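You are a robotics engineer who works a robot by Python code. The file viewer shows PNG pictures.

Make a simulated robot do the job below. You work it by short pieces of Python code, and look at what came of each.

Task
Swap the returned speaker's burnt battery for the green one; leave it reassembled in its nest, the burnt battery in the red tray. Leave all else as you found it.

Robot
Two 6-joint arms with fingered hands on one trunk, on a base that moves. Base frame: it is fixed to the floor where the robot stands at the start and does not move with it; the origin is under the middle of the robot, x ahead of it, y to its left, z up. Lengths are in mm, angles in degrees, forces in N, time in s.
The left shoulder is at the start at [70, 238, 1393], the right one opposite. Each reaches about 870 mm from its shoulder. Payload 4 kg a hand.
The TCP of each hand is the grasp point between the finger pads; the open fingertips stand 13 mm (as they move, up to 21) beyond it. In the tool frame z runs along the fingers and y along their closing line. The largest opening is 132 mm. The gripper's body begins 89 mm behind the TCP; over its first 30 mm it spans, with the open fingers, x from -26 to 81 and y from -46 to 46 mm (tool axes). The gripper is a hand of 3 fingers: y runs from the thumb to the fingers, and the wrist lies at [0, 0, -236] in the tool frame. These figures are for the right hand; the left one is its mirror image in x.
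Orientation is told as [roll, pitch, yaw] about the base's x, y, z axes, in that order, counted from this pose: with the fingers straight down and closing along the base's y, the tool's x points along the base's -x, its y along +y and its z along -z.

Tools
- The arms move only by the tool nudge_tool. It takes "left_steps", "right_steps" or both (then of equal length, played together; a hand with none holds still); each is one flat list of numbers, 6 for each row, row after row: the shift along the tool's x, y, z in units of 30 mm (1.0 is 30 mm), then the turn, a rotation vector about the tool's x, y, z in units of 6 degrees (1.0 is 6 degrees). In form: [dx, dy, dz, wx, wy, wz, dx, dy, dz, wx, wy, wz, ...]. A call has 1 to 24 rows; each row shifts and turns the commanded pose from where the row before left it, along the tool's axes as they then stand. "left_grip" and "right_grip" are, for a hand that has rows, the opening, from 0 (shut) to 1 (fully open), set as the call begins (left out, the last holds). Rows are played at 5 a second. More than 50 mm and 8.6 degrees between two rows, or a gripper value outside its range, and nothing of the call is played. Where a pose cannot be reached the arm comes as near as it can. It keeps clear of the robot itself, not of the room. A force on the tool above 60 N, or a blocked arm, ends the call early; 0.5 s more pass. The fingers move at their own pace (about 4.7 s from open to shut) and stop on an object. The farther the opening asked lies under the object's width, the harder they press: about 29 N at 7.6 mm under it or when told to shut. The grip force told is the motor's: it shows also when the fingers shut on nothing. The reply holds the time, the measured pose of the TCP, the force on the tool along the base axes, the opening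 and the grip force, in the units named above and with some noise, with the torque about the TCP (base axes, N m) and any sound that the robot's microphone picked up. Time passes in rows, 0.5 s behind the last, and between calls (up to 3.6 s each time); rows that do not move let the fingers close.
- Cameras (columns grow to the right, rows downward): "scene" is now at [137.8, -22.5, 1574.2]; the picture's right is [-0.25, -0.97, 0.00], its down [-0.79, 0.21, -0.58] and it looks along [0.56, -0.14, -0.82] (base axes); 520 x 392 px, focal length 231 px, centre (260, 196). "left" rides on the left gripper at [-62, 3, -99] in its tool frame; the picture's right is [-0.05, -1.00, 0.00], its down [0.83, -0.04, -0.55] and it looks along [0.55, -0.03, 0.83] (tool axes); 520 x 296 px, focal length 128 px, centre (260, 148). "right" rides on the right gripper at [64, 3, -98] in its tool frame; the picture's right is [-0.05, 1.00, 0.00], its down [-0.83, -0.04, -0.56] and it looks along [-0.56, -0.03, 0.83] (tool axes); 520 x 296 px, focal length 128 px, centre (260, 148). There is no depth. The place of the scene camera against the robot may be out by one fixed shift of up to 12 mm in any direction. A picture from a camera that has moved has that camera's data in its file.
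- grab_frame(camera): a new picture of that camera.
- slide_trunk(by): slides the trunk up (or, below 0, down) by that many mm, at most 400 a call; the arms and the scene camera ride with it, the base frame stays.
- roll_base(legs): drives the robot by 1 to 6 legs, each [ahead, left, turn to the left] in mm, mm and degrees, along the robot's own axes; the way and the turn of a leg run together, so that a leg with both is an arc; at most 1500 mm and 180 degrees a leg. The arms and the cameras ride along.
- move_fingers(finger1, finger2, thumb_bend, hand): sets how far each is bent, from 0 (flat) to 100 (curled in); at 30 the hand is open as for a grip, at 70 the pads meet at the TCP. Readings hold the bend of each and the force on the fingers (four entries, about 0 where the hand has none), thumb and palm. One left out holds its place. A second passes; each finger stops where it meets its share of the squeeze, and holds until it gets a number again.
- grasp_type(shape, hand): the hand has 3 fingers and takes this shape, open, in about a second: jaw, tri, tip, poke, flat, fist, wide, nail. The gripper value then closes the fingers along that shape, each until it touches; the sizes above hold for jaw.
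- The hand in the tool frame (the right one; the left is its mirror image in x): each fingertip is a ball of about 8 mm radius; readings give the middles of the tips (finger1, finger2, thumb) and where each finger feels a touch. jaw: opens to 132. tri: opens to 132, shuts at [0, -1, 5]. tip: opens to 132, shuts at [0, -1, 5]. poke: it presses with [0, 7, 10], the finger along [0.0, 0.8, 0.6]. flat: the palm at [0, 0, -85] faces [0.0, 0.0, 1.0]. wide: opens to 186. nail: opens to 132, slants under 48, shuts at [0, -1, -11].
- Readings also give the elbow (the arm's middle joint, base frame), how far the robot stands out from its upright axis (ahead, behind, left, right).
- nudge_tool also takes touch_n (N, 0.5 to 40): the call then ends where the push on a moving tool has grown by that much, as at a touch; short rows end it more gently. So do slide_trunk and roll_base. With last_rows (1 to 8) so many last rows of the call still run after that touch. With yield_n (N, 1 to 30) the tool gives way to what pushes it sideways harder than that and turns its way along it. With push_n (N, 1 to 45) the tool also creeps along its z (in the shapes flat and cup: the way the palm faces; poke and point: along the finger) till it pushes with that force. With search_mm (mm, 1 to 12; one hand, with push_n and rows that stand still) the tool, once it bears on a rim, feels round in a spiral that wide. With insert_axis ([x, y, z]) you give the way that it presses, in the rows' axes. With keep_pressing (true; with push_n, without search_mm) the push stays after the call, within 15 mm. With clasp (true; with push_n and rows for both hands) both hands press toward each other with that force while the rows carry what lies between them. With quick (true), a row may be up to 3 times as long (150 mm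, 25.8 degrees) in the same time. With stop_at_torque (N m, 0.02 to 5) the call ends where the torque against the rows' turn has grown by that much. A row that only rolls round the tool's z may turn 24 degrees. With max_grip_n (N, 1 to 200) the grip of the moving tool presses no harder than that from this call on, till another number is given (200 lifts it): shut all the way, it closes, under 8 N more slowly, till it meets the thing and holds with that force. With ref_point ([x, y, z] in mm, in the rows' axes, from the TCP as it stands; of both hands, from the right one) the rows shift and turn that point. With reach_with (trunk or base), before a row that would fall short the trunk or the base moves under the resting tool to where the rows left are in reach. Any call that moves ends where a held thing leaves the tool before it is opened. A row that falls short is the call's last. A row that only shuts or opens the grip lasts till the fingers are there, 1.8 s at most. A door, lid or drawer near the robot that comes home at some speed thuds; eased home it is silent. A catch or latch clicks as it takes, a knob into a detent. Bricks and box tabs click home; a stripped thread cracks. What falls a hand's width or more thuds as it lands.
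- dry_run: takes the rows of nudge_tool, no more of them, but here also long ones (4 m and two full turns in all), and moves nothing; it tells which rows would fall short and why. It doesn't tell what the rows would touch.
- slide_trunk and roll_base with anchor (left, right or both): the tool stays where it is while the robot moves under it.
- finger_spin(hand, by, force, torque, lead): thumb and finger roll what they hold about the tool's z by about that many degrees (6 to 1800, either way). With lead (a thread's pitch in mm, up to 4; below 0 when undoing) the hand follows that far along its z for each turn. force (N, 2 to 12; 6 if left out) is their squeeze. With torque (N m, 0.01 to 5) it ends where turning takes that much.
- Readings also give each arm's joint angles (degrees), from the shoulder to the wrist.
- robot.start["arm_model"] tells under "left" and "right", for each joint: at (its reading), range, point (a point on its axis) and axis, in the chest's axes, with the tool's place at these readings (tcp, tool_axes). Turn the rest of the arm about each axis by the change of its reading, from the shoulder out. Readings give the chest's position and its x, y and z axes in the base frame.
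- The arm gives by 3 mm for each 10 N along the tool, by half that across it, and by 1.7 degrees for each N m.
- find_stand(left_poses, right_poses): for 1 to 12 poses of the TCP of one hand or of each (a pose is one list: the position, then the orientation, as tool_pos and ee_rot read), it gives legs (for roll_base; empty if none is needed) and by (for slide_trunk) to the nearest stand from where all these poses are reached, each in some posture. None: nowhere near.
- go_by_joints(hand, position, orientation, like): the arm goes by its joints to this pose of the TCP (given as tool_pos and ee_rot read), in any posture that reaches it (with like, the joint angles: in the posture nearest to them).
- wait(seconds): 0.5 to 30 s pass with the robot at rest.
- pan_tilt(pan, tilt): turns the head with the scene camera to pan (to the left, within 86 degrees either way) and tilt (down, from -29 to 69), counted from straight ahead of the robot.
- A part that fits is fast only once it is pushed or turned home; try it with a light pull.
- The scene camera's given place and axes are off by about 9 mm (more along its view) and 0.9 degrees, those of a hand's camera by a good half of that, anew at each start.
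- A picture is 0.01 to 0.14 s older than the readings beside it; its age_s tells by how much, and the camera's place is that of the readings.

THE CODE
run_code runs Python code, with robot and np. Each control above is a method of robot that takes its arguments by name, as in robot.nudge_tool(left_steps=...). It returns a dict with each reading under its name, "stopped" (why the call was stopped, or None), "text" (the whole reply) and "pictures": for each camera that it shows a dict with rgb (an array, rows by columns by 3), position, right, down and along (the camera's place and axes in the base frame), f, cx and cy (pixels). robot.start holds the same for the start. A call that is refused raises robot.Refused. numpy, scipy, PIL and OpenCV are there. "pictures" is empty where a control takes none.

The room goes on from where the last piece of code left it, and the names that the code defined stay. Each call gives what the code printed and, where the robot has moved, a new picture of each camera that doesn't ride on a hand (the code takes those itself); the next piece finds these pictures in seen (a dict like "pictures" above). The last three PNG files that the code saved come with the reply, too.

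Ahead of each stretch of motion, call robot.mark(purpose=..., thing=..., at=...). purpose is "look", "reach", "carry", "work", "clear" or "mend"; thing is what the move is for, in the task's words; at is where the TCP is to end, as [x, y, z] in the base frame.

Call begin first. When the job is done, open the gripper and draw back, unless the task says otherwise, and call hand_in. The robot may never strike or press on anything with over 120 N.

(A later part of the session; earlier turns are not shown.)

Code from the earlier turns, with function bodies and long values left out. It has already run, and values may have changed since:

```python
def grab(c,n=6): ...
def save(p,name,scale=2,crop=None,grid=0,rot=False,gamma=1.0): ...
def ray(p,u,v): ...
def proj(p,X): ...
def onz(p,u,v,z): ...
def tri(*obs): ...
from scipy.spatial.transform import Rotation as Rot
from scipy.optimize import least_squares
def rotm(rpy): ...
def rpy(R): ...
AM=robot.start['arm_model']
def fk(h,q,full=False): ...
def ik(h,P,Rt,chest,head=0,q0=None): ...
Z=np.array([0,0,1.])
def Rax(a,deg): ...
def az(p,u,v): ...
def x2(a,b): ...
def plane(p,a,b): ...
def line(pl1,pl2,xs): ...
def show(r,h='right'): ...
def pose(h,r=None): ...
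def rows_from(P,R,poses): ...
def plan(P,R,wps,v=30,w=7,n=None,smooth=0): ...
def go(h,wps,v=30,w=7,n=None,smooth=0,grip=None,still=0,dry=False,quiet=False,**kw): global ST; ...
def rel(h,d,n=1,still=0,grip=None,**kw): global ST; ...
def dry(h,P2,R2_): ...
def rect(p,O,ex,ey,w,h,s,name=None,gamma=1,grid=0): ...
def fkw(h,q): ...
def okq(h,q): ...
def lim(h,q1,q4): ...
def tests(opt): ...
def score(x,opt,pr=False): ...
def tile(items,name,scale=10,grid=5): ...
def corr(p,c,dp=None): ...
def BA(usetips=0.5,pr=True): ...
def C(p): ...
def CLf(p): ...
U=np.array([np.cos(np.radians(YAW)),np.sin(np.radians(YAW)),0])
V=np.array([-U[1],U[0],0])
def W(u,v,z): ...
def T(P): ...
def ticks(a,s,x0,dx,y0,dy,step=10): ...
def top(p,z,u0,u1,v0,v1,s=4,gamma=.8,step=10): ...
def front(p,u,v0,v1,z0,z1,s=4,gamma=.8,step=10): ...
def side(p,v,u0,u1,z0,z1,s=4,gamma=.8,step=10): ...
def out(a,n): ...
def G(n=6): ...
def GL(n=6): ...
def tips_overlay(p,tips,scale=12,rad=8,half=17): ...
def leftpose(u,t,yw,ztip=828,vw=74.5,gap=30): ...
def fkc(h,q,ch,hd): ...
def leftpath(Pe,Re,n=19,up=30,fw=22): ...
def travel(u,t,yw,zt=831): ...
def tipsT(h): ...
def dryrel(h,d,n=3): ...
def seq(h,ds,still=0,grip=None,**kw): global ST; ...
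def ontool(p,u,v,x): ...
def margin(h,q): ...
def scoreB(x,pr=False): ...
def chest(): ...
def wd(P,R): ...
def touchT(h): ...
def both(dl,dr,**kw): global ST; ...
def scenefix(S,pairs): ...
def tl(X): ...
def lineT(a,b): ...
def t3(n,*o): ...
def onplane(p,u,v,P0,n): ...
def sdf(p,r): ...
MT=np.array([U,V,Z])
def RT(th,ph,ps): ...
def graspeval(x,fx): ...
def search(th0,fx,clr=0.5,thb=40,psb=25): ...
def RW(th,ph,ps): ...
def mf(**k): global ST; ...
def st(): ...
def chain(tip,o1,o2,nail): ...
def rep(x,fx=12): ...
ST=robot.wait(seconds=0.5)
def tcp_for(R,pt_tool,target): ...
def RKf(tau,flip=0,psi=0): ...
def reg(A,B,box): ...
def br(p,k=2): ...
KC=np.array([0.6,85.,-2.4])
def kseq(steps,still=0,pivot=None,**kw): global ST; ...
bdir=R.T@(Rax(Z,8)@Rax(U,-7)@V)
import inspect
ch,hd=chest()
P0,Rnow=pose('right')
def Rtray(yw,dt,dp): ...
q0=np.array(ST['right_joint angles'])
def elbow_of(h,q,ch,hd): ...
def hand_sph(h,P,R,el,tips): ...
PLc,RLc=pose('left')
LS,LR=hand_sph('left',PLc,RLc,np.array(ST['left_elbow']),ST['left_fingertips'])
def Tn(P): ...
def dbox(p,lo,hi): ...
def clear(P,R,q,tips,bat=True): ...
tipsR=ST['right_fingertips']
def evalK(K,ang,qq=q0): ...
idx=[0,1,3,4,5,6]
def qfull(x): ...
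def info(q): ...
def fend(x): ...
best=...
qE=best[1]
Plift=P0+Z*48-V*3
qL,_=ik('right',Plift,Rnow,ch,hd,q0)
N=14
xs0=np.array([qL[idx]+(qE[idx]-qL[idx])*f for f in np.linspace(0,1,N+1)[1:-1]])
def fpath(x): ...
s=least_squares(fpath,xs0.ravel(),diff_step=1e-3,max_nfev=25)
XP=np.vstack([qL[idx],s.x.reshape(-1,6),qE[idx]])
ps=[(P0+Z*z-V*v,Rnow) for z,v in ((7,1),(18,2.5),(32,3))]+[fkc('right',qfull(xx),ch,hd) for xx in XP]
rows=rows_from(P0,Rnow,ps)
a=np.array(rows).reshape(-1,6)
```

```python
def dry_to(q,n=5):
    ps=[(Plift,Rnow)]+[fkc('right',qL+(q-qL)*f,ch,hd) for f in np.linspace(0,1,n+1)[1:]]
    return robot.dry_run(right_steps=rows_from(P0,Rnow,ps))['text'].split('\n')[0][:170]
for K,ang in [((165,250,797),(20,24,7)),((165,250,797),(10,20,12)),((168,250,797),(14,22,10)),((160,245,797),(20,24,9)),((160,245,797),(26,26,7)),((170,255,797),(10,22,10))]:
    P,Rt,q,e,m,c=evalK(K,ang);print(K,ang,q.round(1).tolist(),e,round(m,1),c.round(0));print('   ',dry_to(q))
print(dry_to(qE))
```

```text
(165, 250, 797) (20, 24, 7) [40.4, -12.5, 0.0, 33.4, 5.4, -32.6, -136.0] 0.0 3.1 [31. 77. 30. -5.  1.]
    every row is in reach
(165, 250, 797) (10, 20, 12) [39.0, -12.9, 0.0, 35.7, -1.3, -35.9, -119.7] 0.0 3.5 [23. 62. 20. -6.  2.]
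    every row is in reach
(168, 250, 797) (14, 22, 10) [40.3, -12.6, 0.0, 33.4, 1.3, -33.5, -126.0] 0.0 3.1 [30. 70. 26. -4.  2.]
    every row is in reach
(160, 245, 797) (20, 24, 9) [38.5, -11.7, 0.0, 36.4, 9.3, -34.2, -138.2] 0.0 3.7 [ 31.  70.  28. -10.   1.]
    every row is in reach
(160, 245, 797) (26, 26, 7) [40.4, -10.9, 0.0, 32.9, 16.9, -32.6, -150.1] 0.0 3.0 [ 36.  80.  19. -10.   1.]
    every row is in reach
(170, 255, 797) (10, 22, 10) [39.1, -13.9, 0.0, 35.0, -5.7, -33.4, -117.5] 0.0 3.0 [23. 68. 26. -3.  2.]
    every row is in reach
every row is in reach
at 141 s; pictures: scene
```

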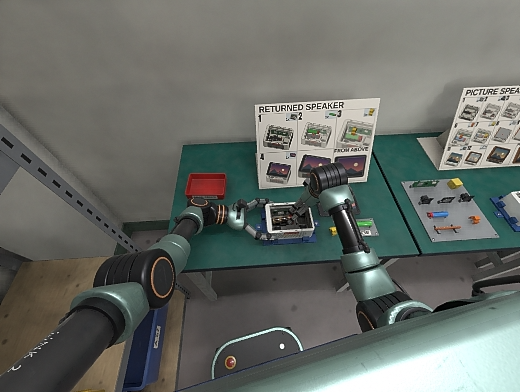

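```python
def fend2(x):
    q=qfull(x);P,R,K,bb,m,c=info(q);E=K+53*bb
    pos=lambda a:max(a,0)
    return np.array([5*(K[2]-797),5*pos(2.2-m),pos(24-c[0]),pos(28-c[2]),1.5*pos(5-c[3]),pos(146-E[0]),40*bb[2],.02*(q[6]+120)])
s=least_squares(fend2,qE[idx],diff_step=1e-3);qE=qfull(s.x);PE,RE,K,bb,m,c=info(qE);print(qE.round(1).tolist(),K.round(1),bb.round(2).tolist(),round(m,1),c.round(0))
N=11
dR=Rot.from_matrix(RE@Rnow.T).as_rotvec()
KL=Tn(Plift+Rnow@KC)[0];KE=K
fs=np.linspace(0,1,N+1)
Kref=np.array([KL+(KE-KL)*[f,f,0]+[0,0,np.interp(f,[0,.15,.45,.65,.85,1],[872,895,905,890,845,797])-872] for f in fs])
xs0=np.array([qL[idx]+(qE[idx]-qL[idx])*f for f in fs[1:-1]])
def fpath(x):
    X=np.vstack([qL[idx],x.reshape(-1,6),qE[idx]]);r=[];Ks=[];Ws=[]
    for i,xx in enumerate(X):
        P,R,K,bb,m,c=info(qfull(xx));Ks.append(K);Ws.append(np.degrees(Rot.from_matrix(R@Rnow.T).as_rotvec()))
        if 0<i<N:
            pos=lambda a:max(a,0)
            r+=[4*pos(3-m),pos(24-c[0]),pos(20-c[1]),pos(24-c[2]),pos((15 if i<N-1 else 8)-c[3])]
    Ks=np.array([Ks[0]-[0,0,18]]+Ks+[Ks[-1]-[-4,-8,14]]);Ws=np.array(Ws)
    return np.r_[r,np.diff(Ws,1,axis=0).ravel()*2,np.diff(Ws,2,axis=0).ravel()*2,np.diff(Ks,2,axis=0).ravel()*.4,np.diff(Ks,1,axis=0).ravel()*.15]
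s=least_squares(fpath,xs0.ravel(),x_scale=1.0,max_nfev=60,diff_step=1e-4)
XP=np.vstack([qL[idx],s.x.reshape(-1,6),qE[idx]])
for xx in XP:
    P,R,K,bb,m,c=info(qfull(xx));print(xx.round(0).tolist(),K.round(0),bb.round(2).tolist(),round(m,1),c.round(0))
ps=[(P0+Z*z-V*v,Rnow) for z,v in ((7,1),(18,2.5),(32,3))]+[fkc('right',qfull(xx),ch,hd) for xx in XP]
rows=rows_from(P0,Rnow,ps);a=np.array(rows).reshape(-1,6);print((np.linalg.norm(a[:,:3],axis=1)*30).round(0),(np.linalg.norm(a[:,3:],axis=1)*6).round(1))
print(robot.dry_run(right_steps=rows)['text'])
```

```text
[42.7, -15.4, 0.0, 28.6, -13.1, -29.2, -113.6] [177.2 266.2 797. ] [-0.33, 0.94, -0.01] 2.1 [24. 82. 43.  5.  1.]
[7.0, 6.0, 107.0, 3.0, -95.0, -117.0] [  7.  -7. 872.] [-0.14, 0.98, -0.12] 17.9 [ 48.  13.  97. 200.  76.]
[7.0, 8.0, 110.0, 6.0, -96.0, -117.0] [  8.  -3. 892.] [-0.17, 0.98, -0.09] 18.4 [ 59.  34. 103. 202.  97.]
[8.0, 8.0, 112.0, 9.0, -97.0, -117.0] [ 11.   6. 913.] [-0.19, 0.98, -0.06] 18.0 [ 46.  56. 108. 204. 119.]
[10.0, 8.0, 113.0, 10.0, -98.0, -118.0] [ 15.  17. 933.] [-0.22, 0.97, -0.04] 17.0 [ 36.  78. 111. 205. 141.]
[11.0, 7.0, 114.0, 12.0, -98.0, -118.0] [ 20.  31. 950.] [-0.25, 0.97, -0.01] 16.6 [ 30.  95. 112. 204. 158.]
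[13.0, 5.0, 113.0, 12.0, -98.0, -120.0] [ 28.  49. 963.] [-0.28, 0.96, 0.01] 17.0 [ 26. 108. 110. 201. 171.]
[15.0, 2.0, 111.0, 11.0, -96.0, -122.0] [ 38.  70. 970.] [-0.31, 0.95, 0.04] 18.7 [ 24. 114. 101. 191. 177.]
[17.0, -2.0, 107.0, 9.0, -92.0, -124.0] [ 53.  97. 965.] [-0.34, 0.94, 0.06] 15.1 [ 24. 111.  83. 172. 172.]
[19.0, -6.0, 99.0, 7.0, -85.0, -127.0] [ 74. 131. 947.] [-0.36, 0.93, 0.07] 7.5 [ 24. 104.  54. 138. 153.]
[23.0, -10.0, 85.0, 4.0, -73.0, -129.0] [106. 175. 910.] [-0.38, 0.92, 0.07] 1.3 [ 34. 104.   8.  86. 116.]
[34.0, -13.0, 55.0, 0.0, -51.0, -128.0] [155. 234. 848.] [-0.39, 0.92, 0.05] 1.0 [43. 78. 13. 15. 53.]
[43.0, -15.0, 29.0, -13.0, -29.0, -114.0] [177. 266. 797.] [-0.33, 0.94, -0.01] 2.1 [24. 82. 43.  5.  1.]
[ 7. 11. 14. 16. 20. 22. 24. 24. 24. 27. 33. 46. 66. 96. 55.] [0.  0.  0.  0.  3.  3.  3.  3.  3.  3.  2.9 2.7 2.4 2.6 6.5]
right hand would fall short: row 14, 15 (row 14: the arm would meet the robot's body; short by 67.0 mm and 2.0 degrees; another posture of the arm reaches the last pose; with reach_with the robot looks for a place from which the rows are in reach)
right fingertips at the last pose, as now bent (base frame): [[851.0, 70.0, 791.0], [881.0, 74.0, 802.0], [961.0, -52.0, 841.0]]
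at 141 s; pictures: scene
```

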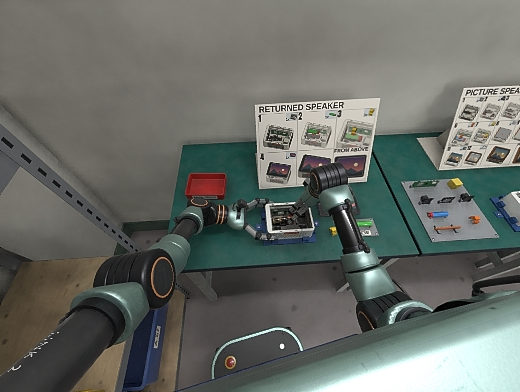

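```python
vs=np.array([KL[1],5,30,60,90,120,148,175,200,222,240,255,KE[1]]);N=len(vs)-1
f_=(vs-vs[0])/(vs[-1]-vs[0])
xs0=np.array([qL[idx]+(qE[idx]-qL[idx])*f for f in f_[1:-1]])
def fpath(x):
    X=np.vstack([qL[idx],x.reshape(-1,6),qE[idx]]);r=[];Ks=[];Ws=[]
    for i,xx in enumerate(X):
        P,R,K,bb,m,c=info(qfull(xx));Ks.append(K);Ws.append(np.degrees(Rot.from_matrix(R@Rnow.T).as_rotvec()))
        if 0<i<N:
            pos=lambda a:max(a,0)
            r+=[K[1]-vs[i],6*pos(3.5-m),pos(24-c[0]),pos(20-c[1]),pos(22-c[2]),pos((15 if i<N-1 else 8)-c[3])]
    Ks=np.array([Ks[0]-[0,0,18]]+Ks+[Ks[-1]-[-4,-8,14]]);Ws=np.array(Ws)
    return np.r_[r,np.diff(Ws,1,axis=0).ravel()*1,np.diff(Ws,2,axis=0).ravel()*1.5,np.diff(Ks,2,axis=0).ravel()*.3,np.diff(Ks,1,axis=0).ravel()*.2]
s=least_squares(fpath,xs0.ravel(),max_nfev=60)
XP=np.vstack([qL[idx],s.x.reshape(-1,6),qE[idx]])
for xx in XP:
    P,R,K,bb,m,c=info(qfull(xx));print(xx.round(1).tolist(),K.round(0),bb.round(2).tolist(),round(m,1),c.round(0))
ps=[(P0+Z*z-V*v,Rnow) for z,v in ((7,1),(18,2.5),(32,3))]+[fkc('right',qfull(xx),ch,hd) for xx in XP]
rows=rows_from(P0,Rnow,ps);a=np.array(rows).reshape(-1,6);print((np.linalg.norm(a[:,:3],axis=1)*30).round(0),(np.linalg.norm(a[:,3:],axis=1)*6).round(1))
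print(robot.dry_run(right_steps=rows)['text'])
```

```text
[6.8, 6.5, 107.3, 2.6, -94.8, -116.5] [  7.  -7. 872.] [-0.14, 0.98, -0.12] 17.9 [ 48.  13.  97. 200.  76.]
[10.0, 5.9, 105.4, 4.6, -93.6, -120.6] [ 25.   6. 885.] [-0.21, 0.97, -0.1] 17.5 [ 46.  27.  82. 186.  90.]
[14.7, 3.2, 101.0, 4.9, -91.5, -125.2] [ 49.  30. 897.] [-0.29, 0.95, -0.09] 16.6 [ 33.  40.  60. 162. 103.]
[19.4, 0.2, 95.7, 5.0, -89.0, -129.7] [ 72.  59. 908.] [-0.36, 0.93, -0.07] 15.5 [ 23.  53.  39. 138. 114.]
[22.9, -2.9, 91.7, 5.3, -86.7, -133.9] [ 86.  90. 918.] [-0.44, 0.9, -0.06] 14.7 [ 23.  65.  27. 123. 125.]
[24.7, -5.9, 89.5, 5.7, -85.0, -138.0] [ 89. 120. 926.] [-0.51, 0.86, -0.05] 10.6 [ 28.  81.  24. 117. 133.]
[26.1, -8.6, 86.8, 6.4, -82.8, -141.5] [ 90. 149. 930.] [-0.57, 0.82, -0.03] 5.9 [ 29.  99.  21. 114. 136.]
[28.5, -10.5, 80.7, 7.4, -78.4, -143.6] [ 99. 177. 924.] [-0.61, 0.79, -0.02] 3.4 [ 24. 116.  17. 100. 130.]
[31.5, -11.3, 71.3, 7.7, -70.8, -143.1] [118. 200. 904.] [-0.6, 0.8, -0.0] 3.4 [ 25. 123.  22.  73. 110.]
[34.4, -12.2, 61.1, 6.3, -61.3, -140.4] [138. 222. 878.] [-0.56, 0.83, 0.0] 3.5 [ 42. 108.  25.  45.  84.]
[37.3, -13.1, 50.3, 3.3, -50.8, -135.5] [157. 240. 850.] [-0.5, 0.87, 0.0] 3.5 [59. 96. 33. 18. 55.]
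[40.4, -14.0, 38.8, -2.1, -39.6, -127.5] [171. 255. 822.] [-0.42, 0.91, -0.0] 3.5 [48. 88. 39.  7. 27.]
[42.7, -15.4, 28.6, -13.1, -29.2, -113.6] [177. 266. 797.] [-0.33, 0.94, -0.01] 2.1 [24. 82. 43.  5.  1.]
[ 7. 11. 14. 16. 31. 42. 45. 41. 37. 34. 34. 35. 36. 33. 29. 24.] [0.  0.  0.  0.  5.3 5.3 5.4 5.4 5.4 4.8 3.4 1.7 3.2 4.5 5.3 6. ]
every row is in reach
right fingertips at the last pose, as now bent (base frame): [[851.0, 70.0, 791.0], [881.0, 73.0, 802.0], [961.0, -52.0, 841.0]]
at 141 s; pictures: scene
```

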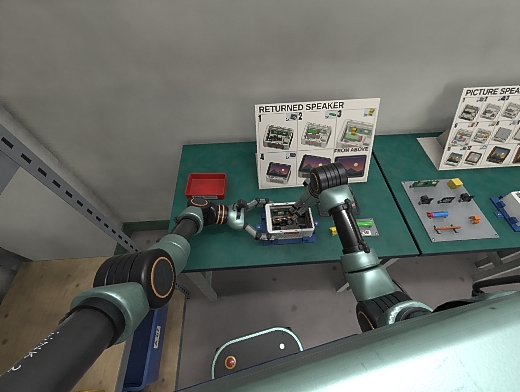

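```python
robot.mark(purpose='carry',thing='burnt battery',at=[float(x) for x in PE])
wps=[(P0+Z*z-V*v,Rnow) for z,v in ((6,1),(15,2.5),(27,3))]
tt=np.r_[0,0.6,1.2,1.9,2.6,3.3,4.0,4.8,5.6,6.4,7.2,8.0,8.8,9.5,10]
wps+=[(P0+Z*38-V*3,Rnow)]+[fkc('right',qfull(np.array([np.interp(t,np.arange(len(XP)),XP[:,j]) for j in range(6)])),ch,hd) for t in tt]
ST=robot.nudge_tool(right_steps=rows_from(P0,Rnow,wps));show(ST,'right');show(ST,'left')
P,R=pose('right');print('K',T(P+R@KC))
R41=G();L41=GL();save(R41,'r.png',2.5);save(L41,'l.png',2.5);S41=grab('scene',4);save(S41,'s.png',6,crop=(160,120,340,260))
```

```text
t 146.2 stop None | pos [902.4, -7.9, 871.5] rot [-18.5, -35.8, 59.1] F [0.4, 0.4, -1.6] T [-0.02, -0.02, 0.0] gap 156.7 gf 13.4 ff [13.2, 12.7, 0.1, 0.0, 0.0, 0.0]
     left_touch : [[-12.6, 52.1, 6.1], [11.9, 53.5, 5.2], [-0.7, -56.6, -0.6]]
     right_touch : [[6.9, 91.9, -7.3], [-6.7, 84.2, 0.1], None]
     right joints allow a turn about the tool's z of : [300.0, -30.0]
t 146.2 stop None | pos [669.5, -118.9, 823.7] rot [-0.1, -70.9, -96.3] F [-2.4, 0.7, 4.9] T [-0.02, -0.07, 0.03] gap 99.0 gf 28.0 ff [12.8, 13.5, 0.0, 0.1, 28.1, 0.0]
     left_touch : [[-12.6, 52.1, 6.1], [11.9, 53.5, 5.2], [-0.7, -56.6, -0.6]]
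     right_touch : [[6.9, 91.9, -7.3], [-6.7, 84.2, 0.1], None]
     right joints allow a turn about the tool's z of : [300.0, -30.0]
K [153.5 239.2 851.1]
at 146 s; pictures: scene, r.png, l.png, s.png
```

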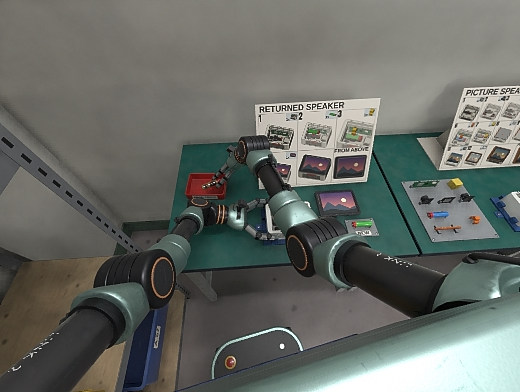

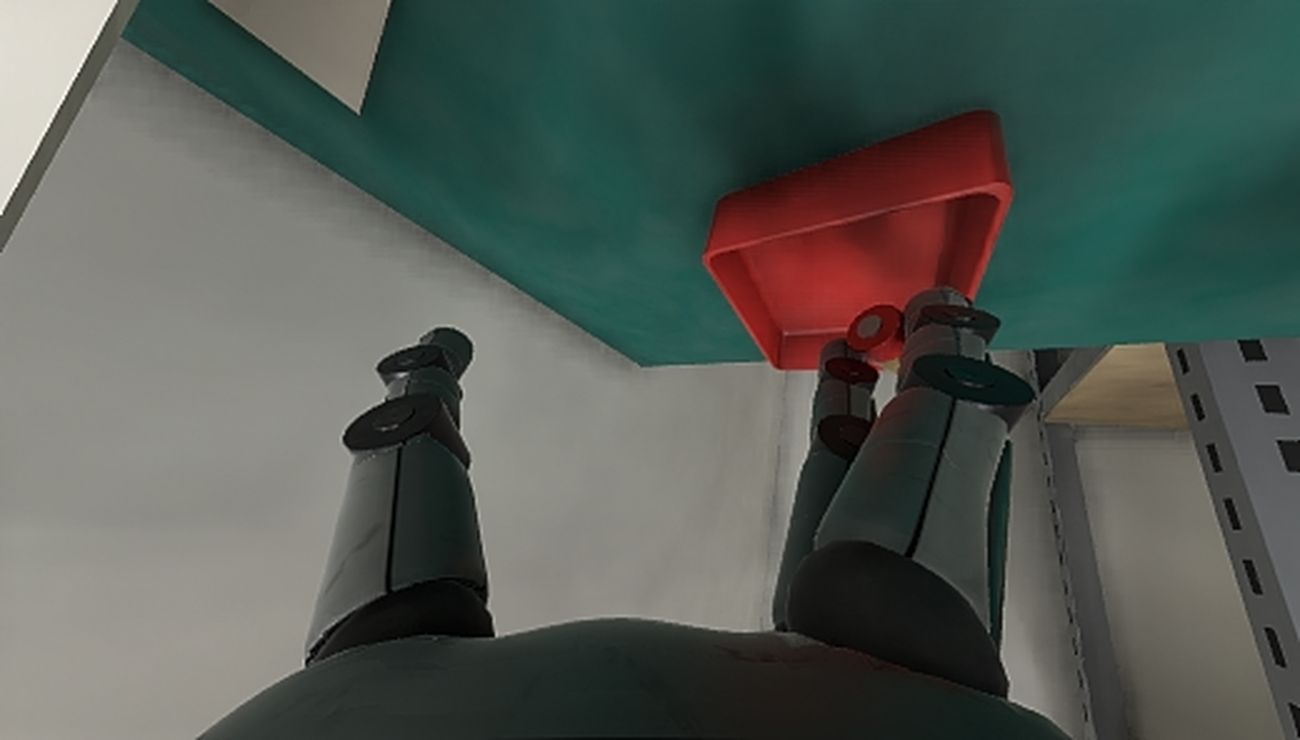

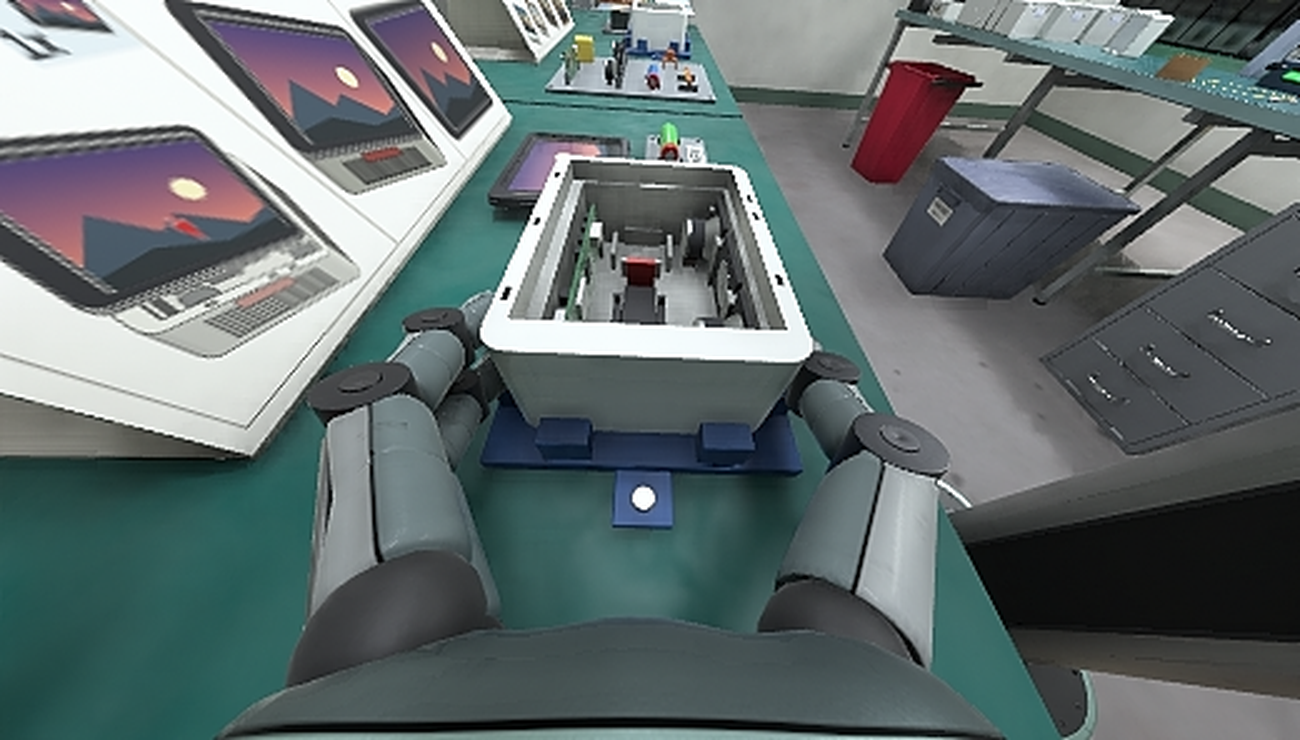

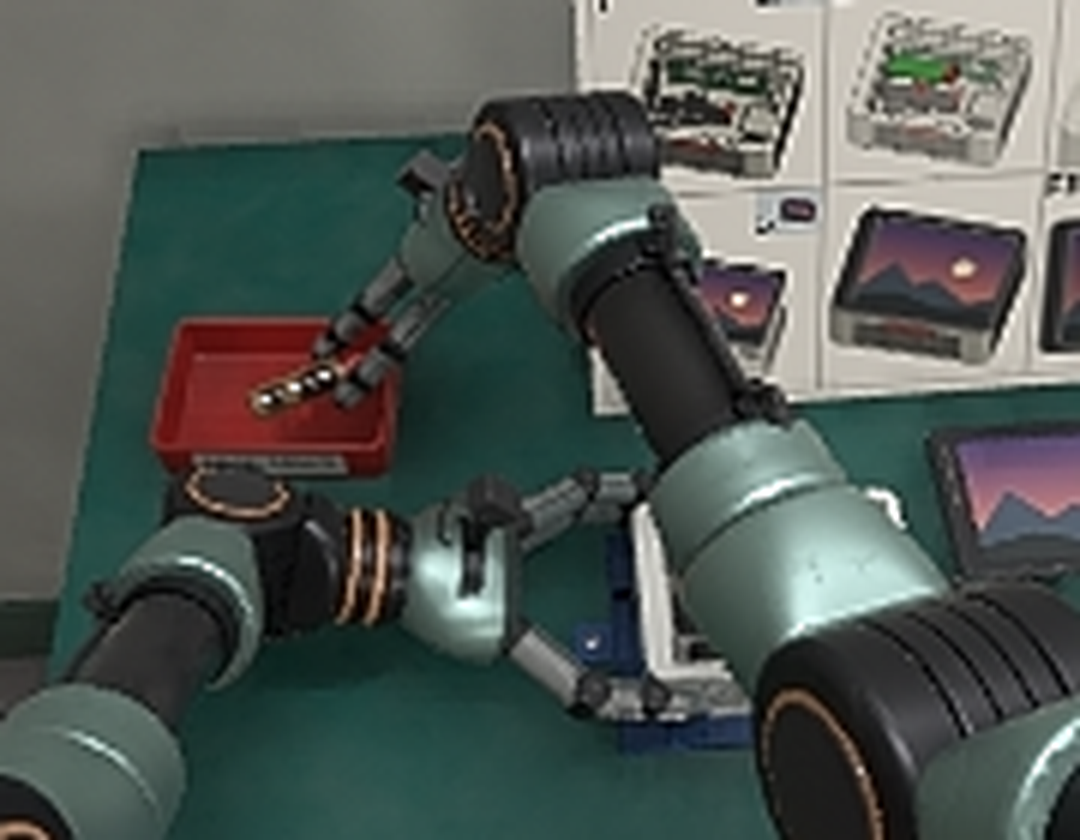

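```python
c=C(R41)
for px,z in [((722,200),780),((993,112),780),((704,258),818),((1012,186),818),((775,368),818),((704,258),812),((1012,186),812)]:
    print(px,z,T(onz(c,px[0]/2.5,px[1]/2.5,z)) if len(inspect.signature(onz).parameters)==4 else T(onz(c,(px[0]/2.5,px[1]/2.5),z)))
print(ST['right_joint angles'],ST['chest position'],ST['chest axes'])
```

```text
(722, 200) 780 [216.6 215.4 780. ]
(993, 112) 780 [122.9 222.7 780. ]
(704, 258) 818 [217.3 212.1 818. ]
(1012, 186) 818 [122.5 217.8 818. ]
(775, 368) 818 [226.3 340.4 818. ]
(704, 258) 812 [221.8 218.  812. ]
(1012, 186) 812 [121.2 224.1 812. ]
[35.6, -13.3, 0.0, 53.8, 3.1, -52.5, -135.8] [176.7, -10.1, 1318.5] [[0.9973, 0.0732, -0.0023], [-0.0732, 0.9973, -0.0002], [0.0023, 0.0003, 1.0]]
at 146 s; pictures: none, as the robot has not moved
```

```python
P,R=pose('right')
xi=lambda t:qfull(np.array([np.interp(t,np.arange(len(XP)),XP[:,j]) for j in range(6)]))
wps=[fkc('right',xi(t),ch,hd) for t in (10.5,11,11.4,11.7)]
ST=robot.nudge_tool(right_steps=rows_from(P,R,wps));show(ST,'right')
P,R=pose('right');print('K',T(P+R@KC),tipsT('right').round(1).tolist(),ST['right_joint angles'])
if not ST['stopped'] and np.linalg.norm(ST['right_contact_force'])<5:
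    go('right',[(tcp_for(R,KC,P+R@KC-Z*11),R)],n=4,touch_n=3)
    P,R=pose('right');print('K',T(P+R@KC),tipsT('right').round(1).tolist(),ST['right_joint angles'])
R42=G();save(R42,'r.png',2.5);S42=grab('scene',4);save(S42,'s.png',6,crop=(160,120,340,260))
```

```text
t 147.6 stop None | pos [920.3, 2.1, 827.3] rot [-21.7, -37.7, 51.6] F [0.3, -0.1, -0.2] T [-0.05, -0.03, 0.0] gap 156.7 gf 13.2 ff [13.4, 12.8, 0.0, 0.0, 0.1, 0.1]
     left_touch : [[-12.2, 51.6, 6.4], [12.1, 51.5, 4.2], [-0.1, -56.2, -0.4]]
     right_touch : [[6.6, 92.4, -6.8], [-6.7, 84.3, 0.0], None]
     right joints allow a turn about the tool's z of : [290.0, -50.0]
K [179.8 261.8 803.8] [[165.1, 260.4, 797.9], [194.2, 267.7, 808.8], [291.2, 155.3, 846.4]] [41.6, -15.0, 0.0, 33.1, -9.6, -33.2, -118.3]
t 148.9 stop stopped in row 4 (right hand): the force on the tool changed by as much as was asked; the commanded pose now lies on the row's line, as far along as the tool got | pos [920.8, 1.2, 821.0] rot [-21.5, -37.6, 51.6] F [0.5, -0.2, -0.4] T [-0.02, 0.01, 0.0] gap 159.5 gf 13.9 ff [14.0, 13.7, 0.0, 0.1, 0.0, 0.1]
     left_touch : [[-12.7, 51.8, 6.2], [12.0, 52.6, 4.0], [0.3, -56.0, 0.5]]
     right_touch : [[6.7, 94.5, -7.9], [-6.7, 88.5, -0.8], None]
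     right joints allow a turn about the tool's z of : [290.0, -50.0]
     stopped in row 4 (right hand) : the force on the tool changed by as much as was asked; the commanded pose now lies on the row's line, as far along as the tool got
K [180.2 260.9 797.7] [[162.4, 260.4, 792.4], [190.4, 268.7, 802.1], [292.0, 154.5, 839.9]] [42.7, -14.8, 0.0, 30.1, -9.6, -31.4, -117.8]
at 149 s; pictures: scene, r.png, s.png
```

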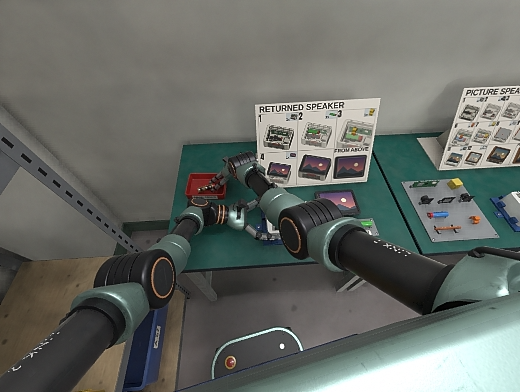

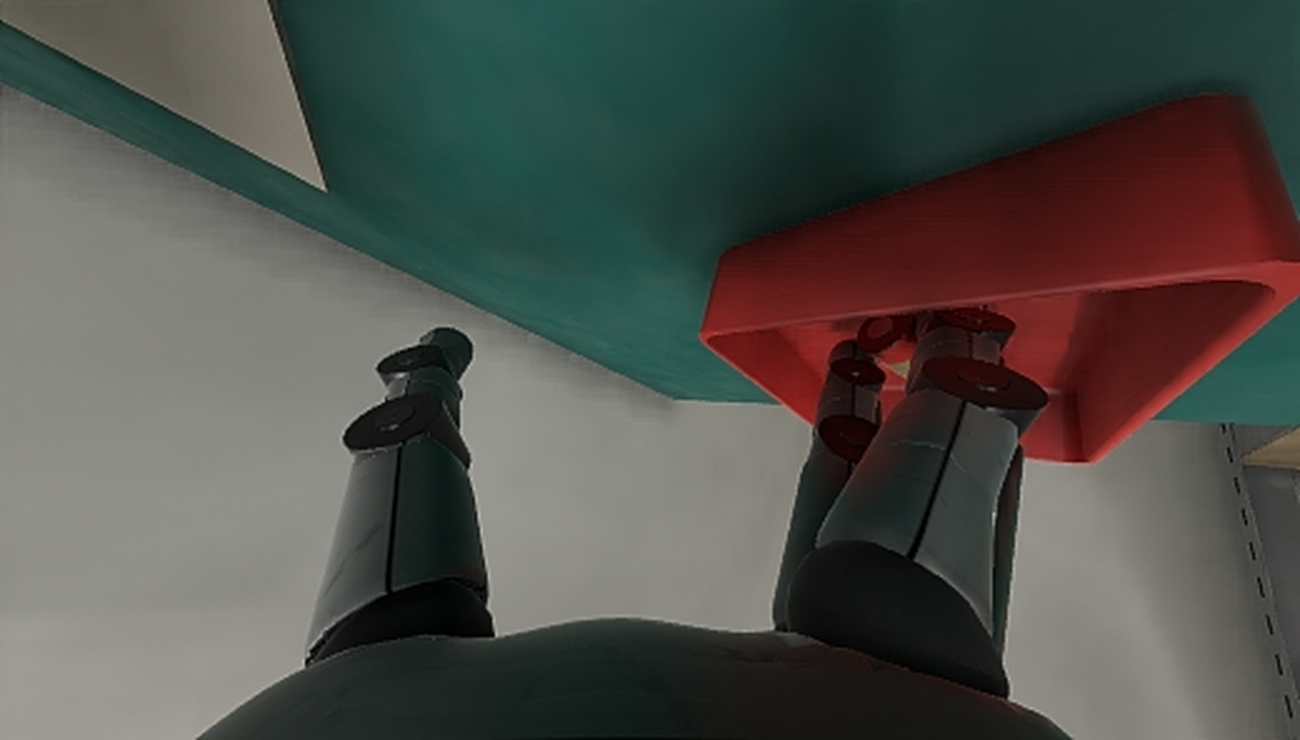

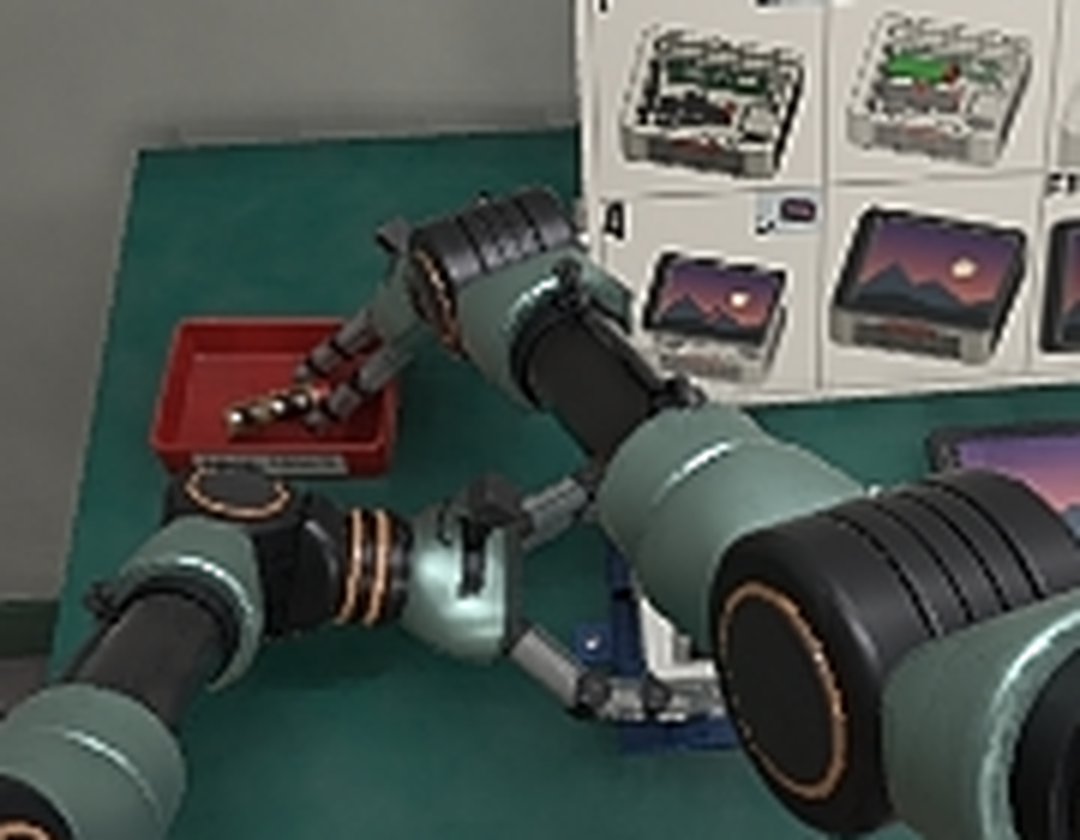

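```python
robot.mark(purpose='clear',thing='burnt battery',at=[float(x) for x in fkc('right',xi(9),ch,hd)[0]])
mf(finger1=3,finger2=30)
R43=G();save(R43,'r.png',2.5);S43=grab('scene',4);save(S43,'s.png',6,crop=(160,120,340,260))
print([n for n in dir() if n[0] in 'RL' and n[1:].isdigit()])
```

```text
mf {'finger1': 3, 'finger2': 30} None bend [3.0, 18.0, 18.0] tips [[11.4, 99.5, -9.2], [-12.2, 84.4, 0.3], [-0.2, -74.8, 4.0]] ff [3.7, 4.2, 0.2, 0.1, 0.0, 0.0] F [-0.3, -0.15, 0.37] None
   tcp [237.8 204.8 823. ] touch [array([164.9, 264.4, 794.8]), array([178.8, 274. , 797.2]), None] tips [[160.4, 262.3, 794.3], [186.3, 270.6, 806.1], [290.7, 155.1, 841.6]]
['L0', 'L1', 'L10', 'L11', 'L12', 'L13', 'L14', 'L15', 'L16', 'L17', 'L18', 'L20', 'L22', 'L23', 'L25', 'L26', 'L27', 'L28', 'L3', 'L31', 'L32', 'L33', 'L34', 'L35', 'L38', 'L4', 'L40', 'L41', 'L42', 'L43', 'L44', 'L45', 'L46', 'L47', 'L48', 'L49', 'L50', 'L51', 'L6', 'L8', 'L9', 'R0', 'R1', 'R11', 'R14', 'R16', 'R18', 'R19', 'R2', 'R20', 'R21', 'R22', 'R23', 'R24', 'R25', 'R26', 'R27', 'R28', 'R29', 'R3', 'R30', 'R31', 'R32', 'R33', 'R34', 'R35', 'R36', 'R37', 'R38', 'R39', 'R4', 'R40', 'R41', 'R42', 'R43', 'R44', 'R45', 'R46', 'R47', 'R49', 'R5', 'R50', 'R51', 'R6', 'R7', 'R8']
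at 151 s; pictures: scene, r.png, s.png
```

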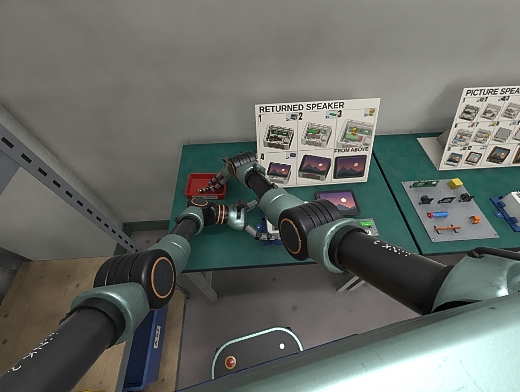

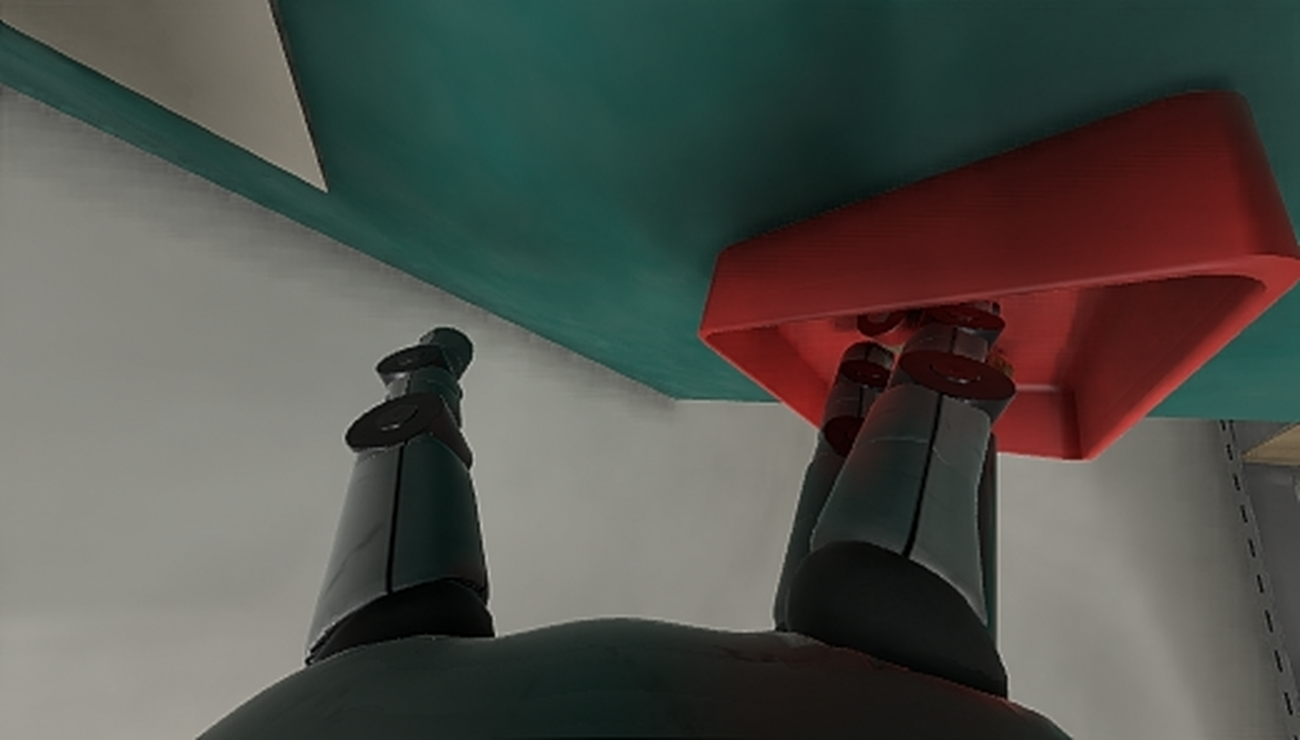

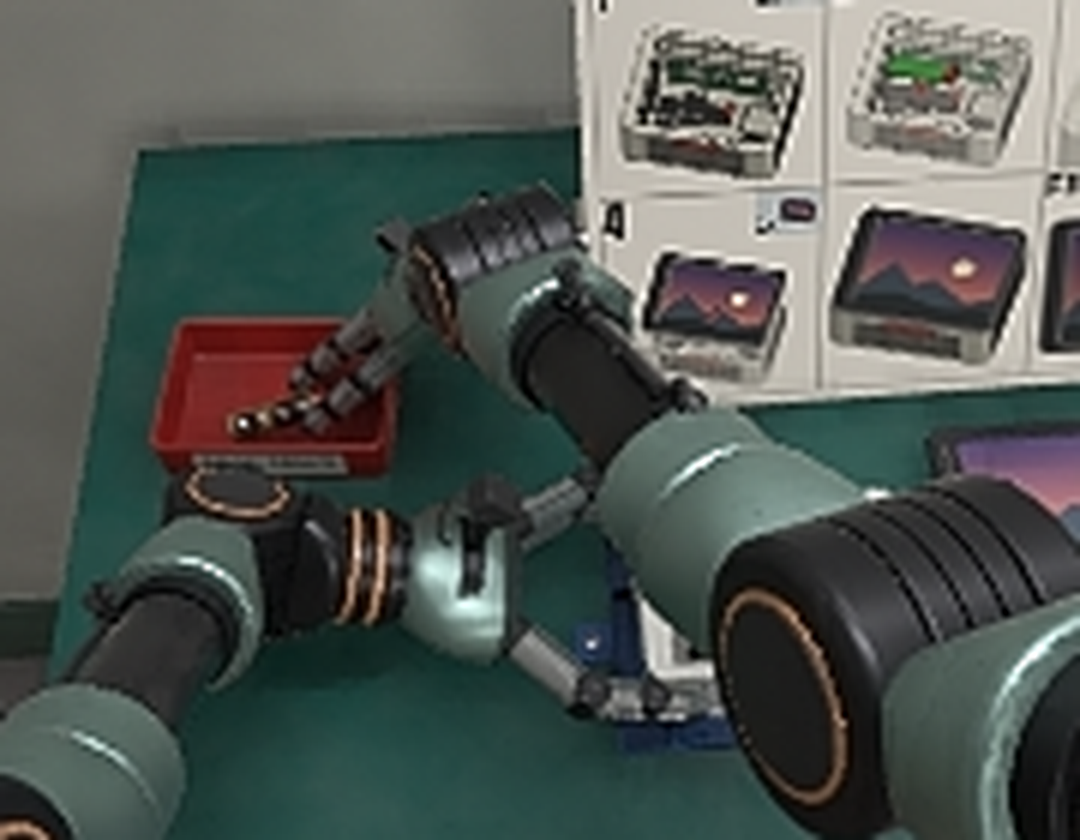

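```python
ST=robot.wait(seconds=.5);print(ST['right_bend'],ST['right_finger forces'],ST['right_fingertips'],ST['right_touch'],ST.get('heard'),ST['right_mean force'])
```

```text
[0.0, 14.0, 18.0] [1.0, 1.0, 0.0, 0.1, 0.0, 0.1] [[12.6, 104.7, -14.1], [-12.0, 90.8, -2.3], [-0.2, -74.8, 4.0]] [[6.8, 102.3, -9.2], [-7.5, 97.9, 0.6], None] None [0.46, -0.39, 0.25]
at 151 s; pictures: scene
```

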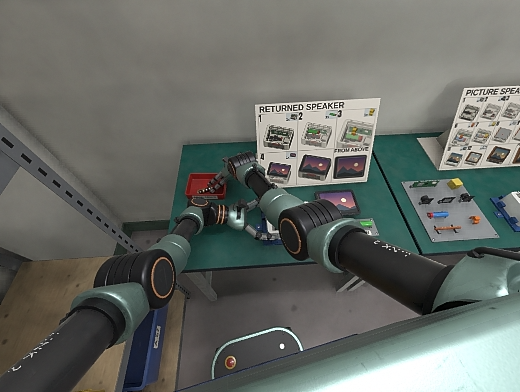

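```python
mf(finger2=30)
R60=G();save(R60,'r.png',2.5);S60=grab('scene',4);save(S60,'s.png',6,crop=(160,120,340,260))
```

```text
mf {'finger2': 30} None bend [3.0, 24.0, 18.0] tips [[11.8, 100.8, -11.5], [-11.5, 81.0, 2.7], [-0.2, -74.8, 4.0]] ff [0.0, 0.0, 0.1, 0.0, 0.1, 0.1] F [-0.02, -0.15, -0.25] None
   tcp [238.2 205.8 821.9] touch [] tips [[158.3, 263.0, 794.1], [190.0, 269.4, 803.6], [291.2, 156.4, 840.7]]
at 153 s; pictures: scene, r.png, s.png
```

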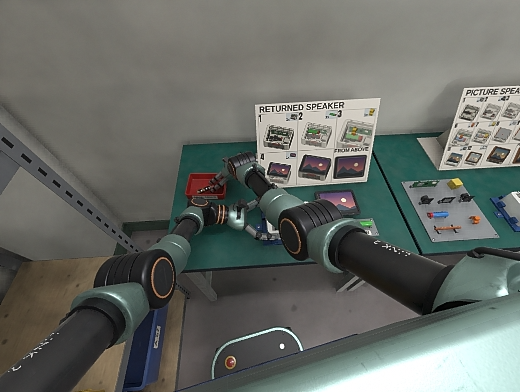

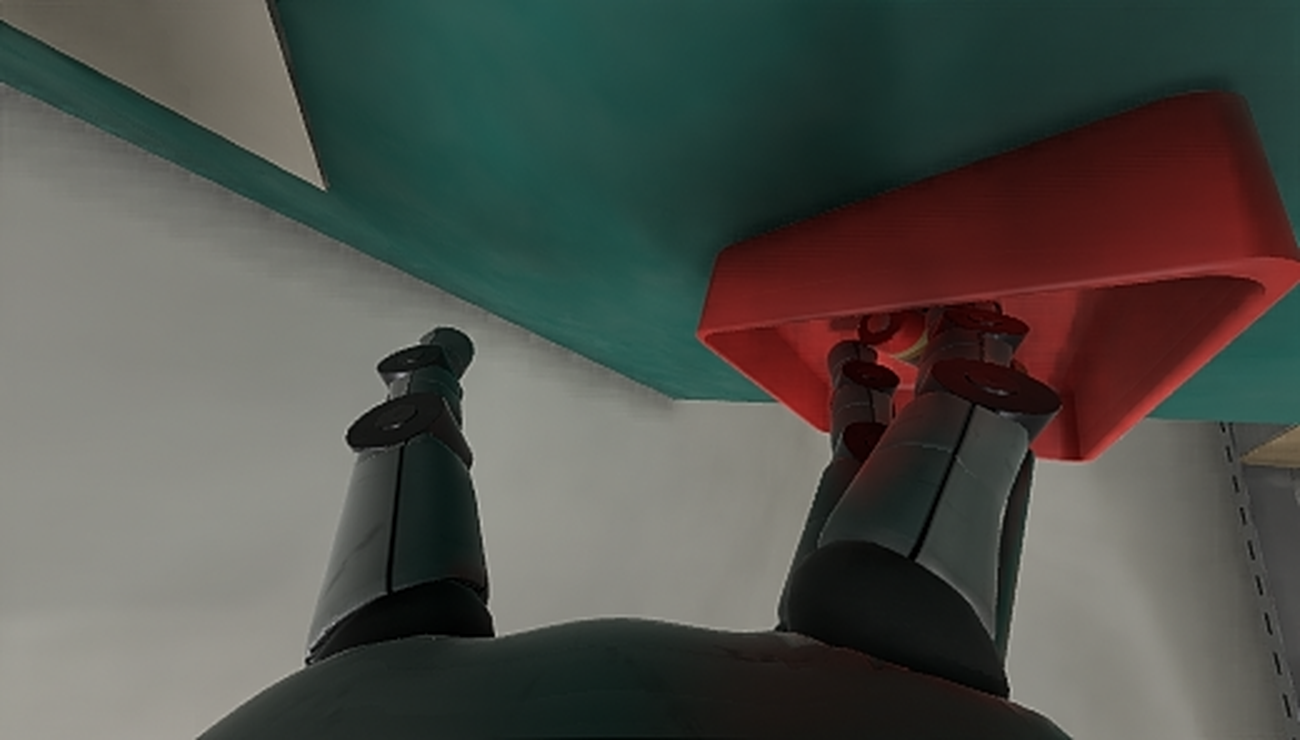

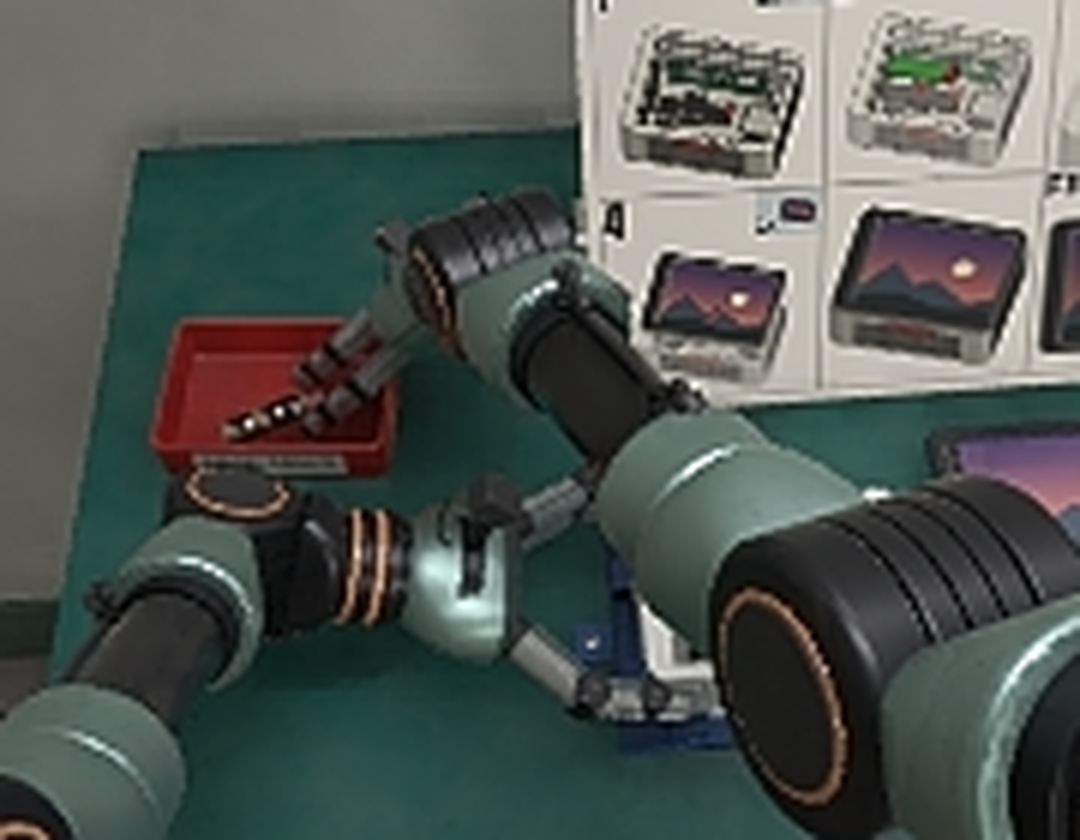

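```python
save(L41,'l.png',12,crop=(215,40,305,140),grid=10,gamma=.7)
ims=[]
for n in ['R1','R3','R22','R29','R30','R18','R19','R20','R21']:
    p=globals()[n];c=C(p);print(n,T(c['position']),np.round(proj(c,W(-16,-250,798)),0))
for n in ['R1','R3','R29','R30']:
    ims.append(top(C(globals()[n]),798,-60,20,-300,-200,s=6))
out(np.vstack([np.hstack(ims[:2]),np.hstack(ims[2:])]),'t.png')
```

```text
R1 [-105.8  -97.4 1041.4] [168.  99.]
R3 [  6.3  61.7 992.9] [258. 206.]
R22 [ 13.6  22.3 984.4] [254. 200.]
R29 [-29.3 -90.9 938.3] [274. 182.]
R30 [-29.4 -91.  938.2] [274. 182.]
R18 [  6.8  56.  968.3] [257. 215.]
R19 [  81.6 -130.5  916.6] [191. 177.]
R20 [  82.5 -131.3  901.8] [185. 185.]
R21 [  82.4 -130.6  900.5] [184. 187.]
at 153 s; pictures: l.png, t.png
```

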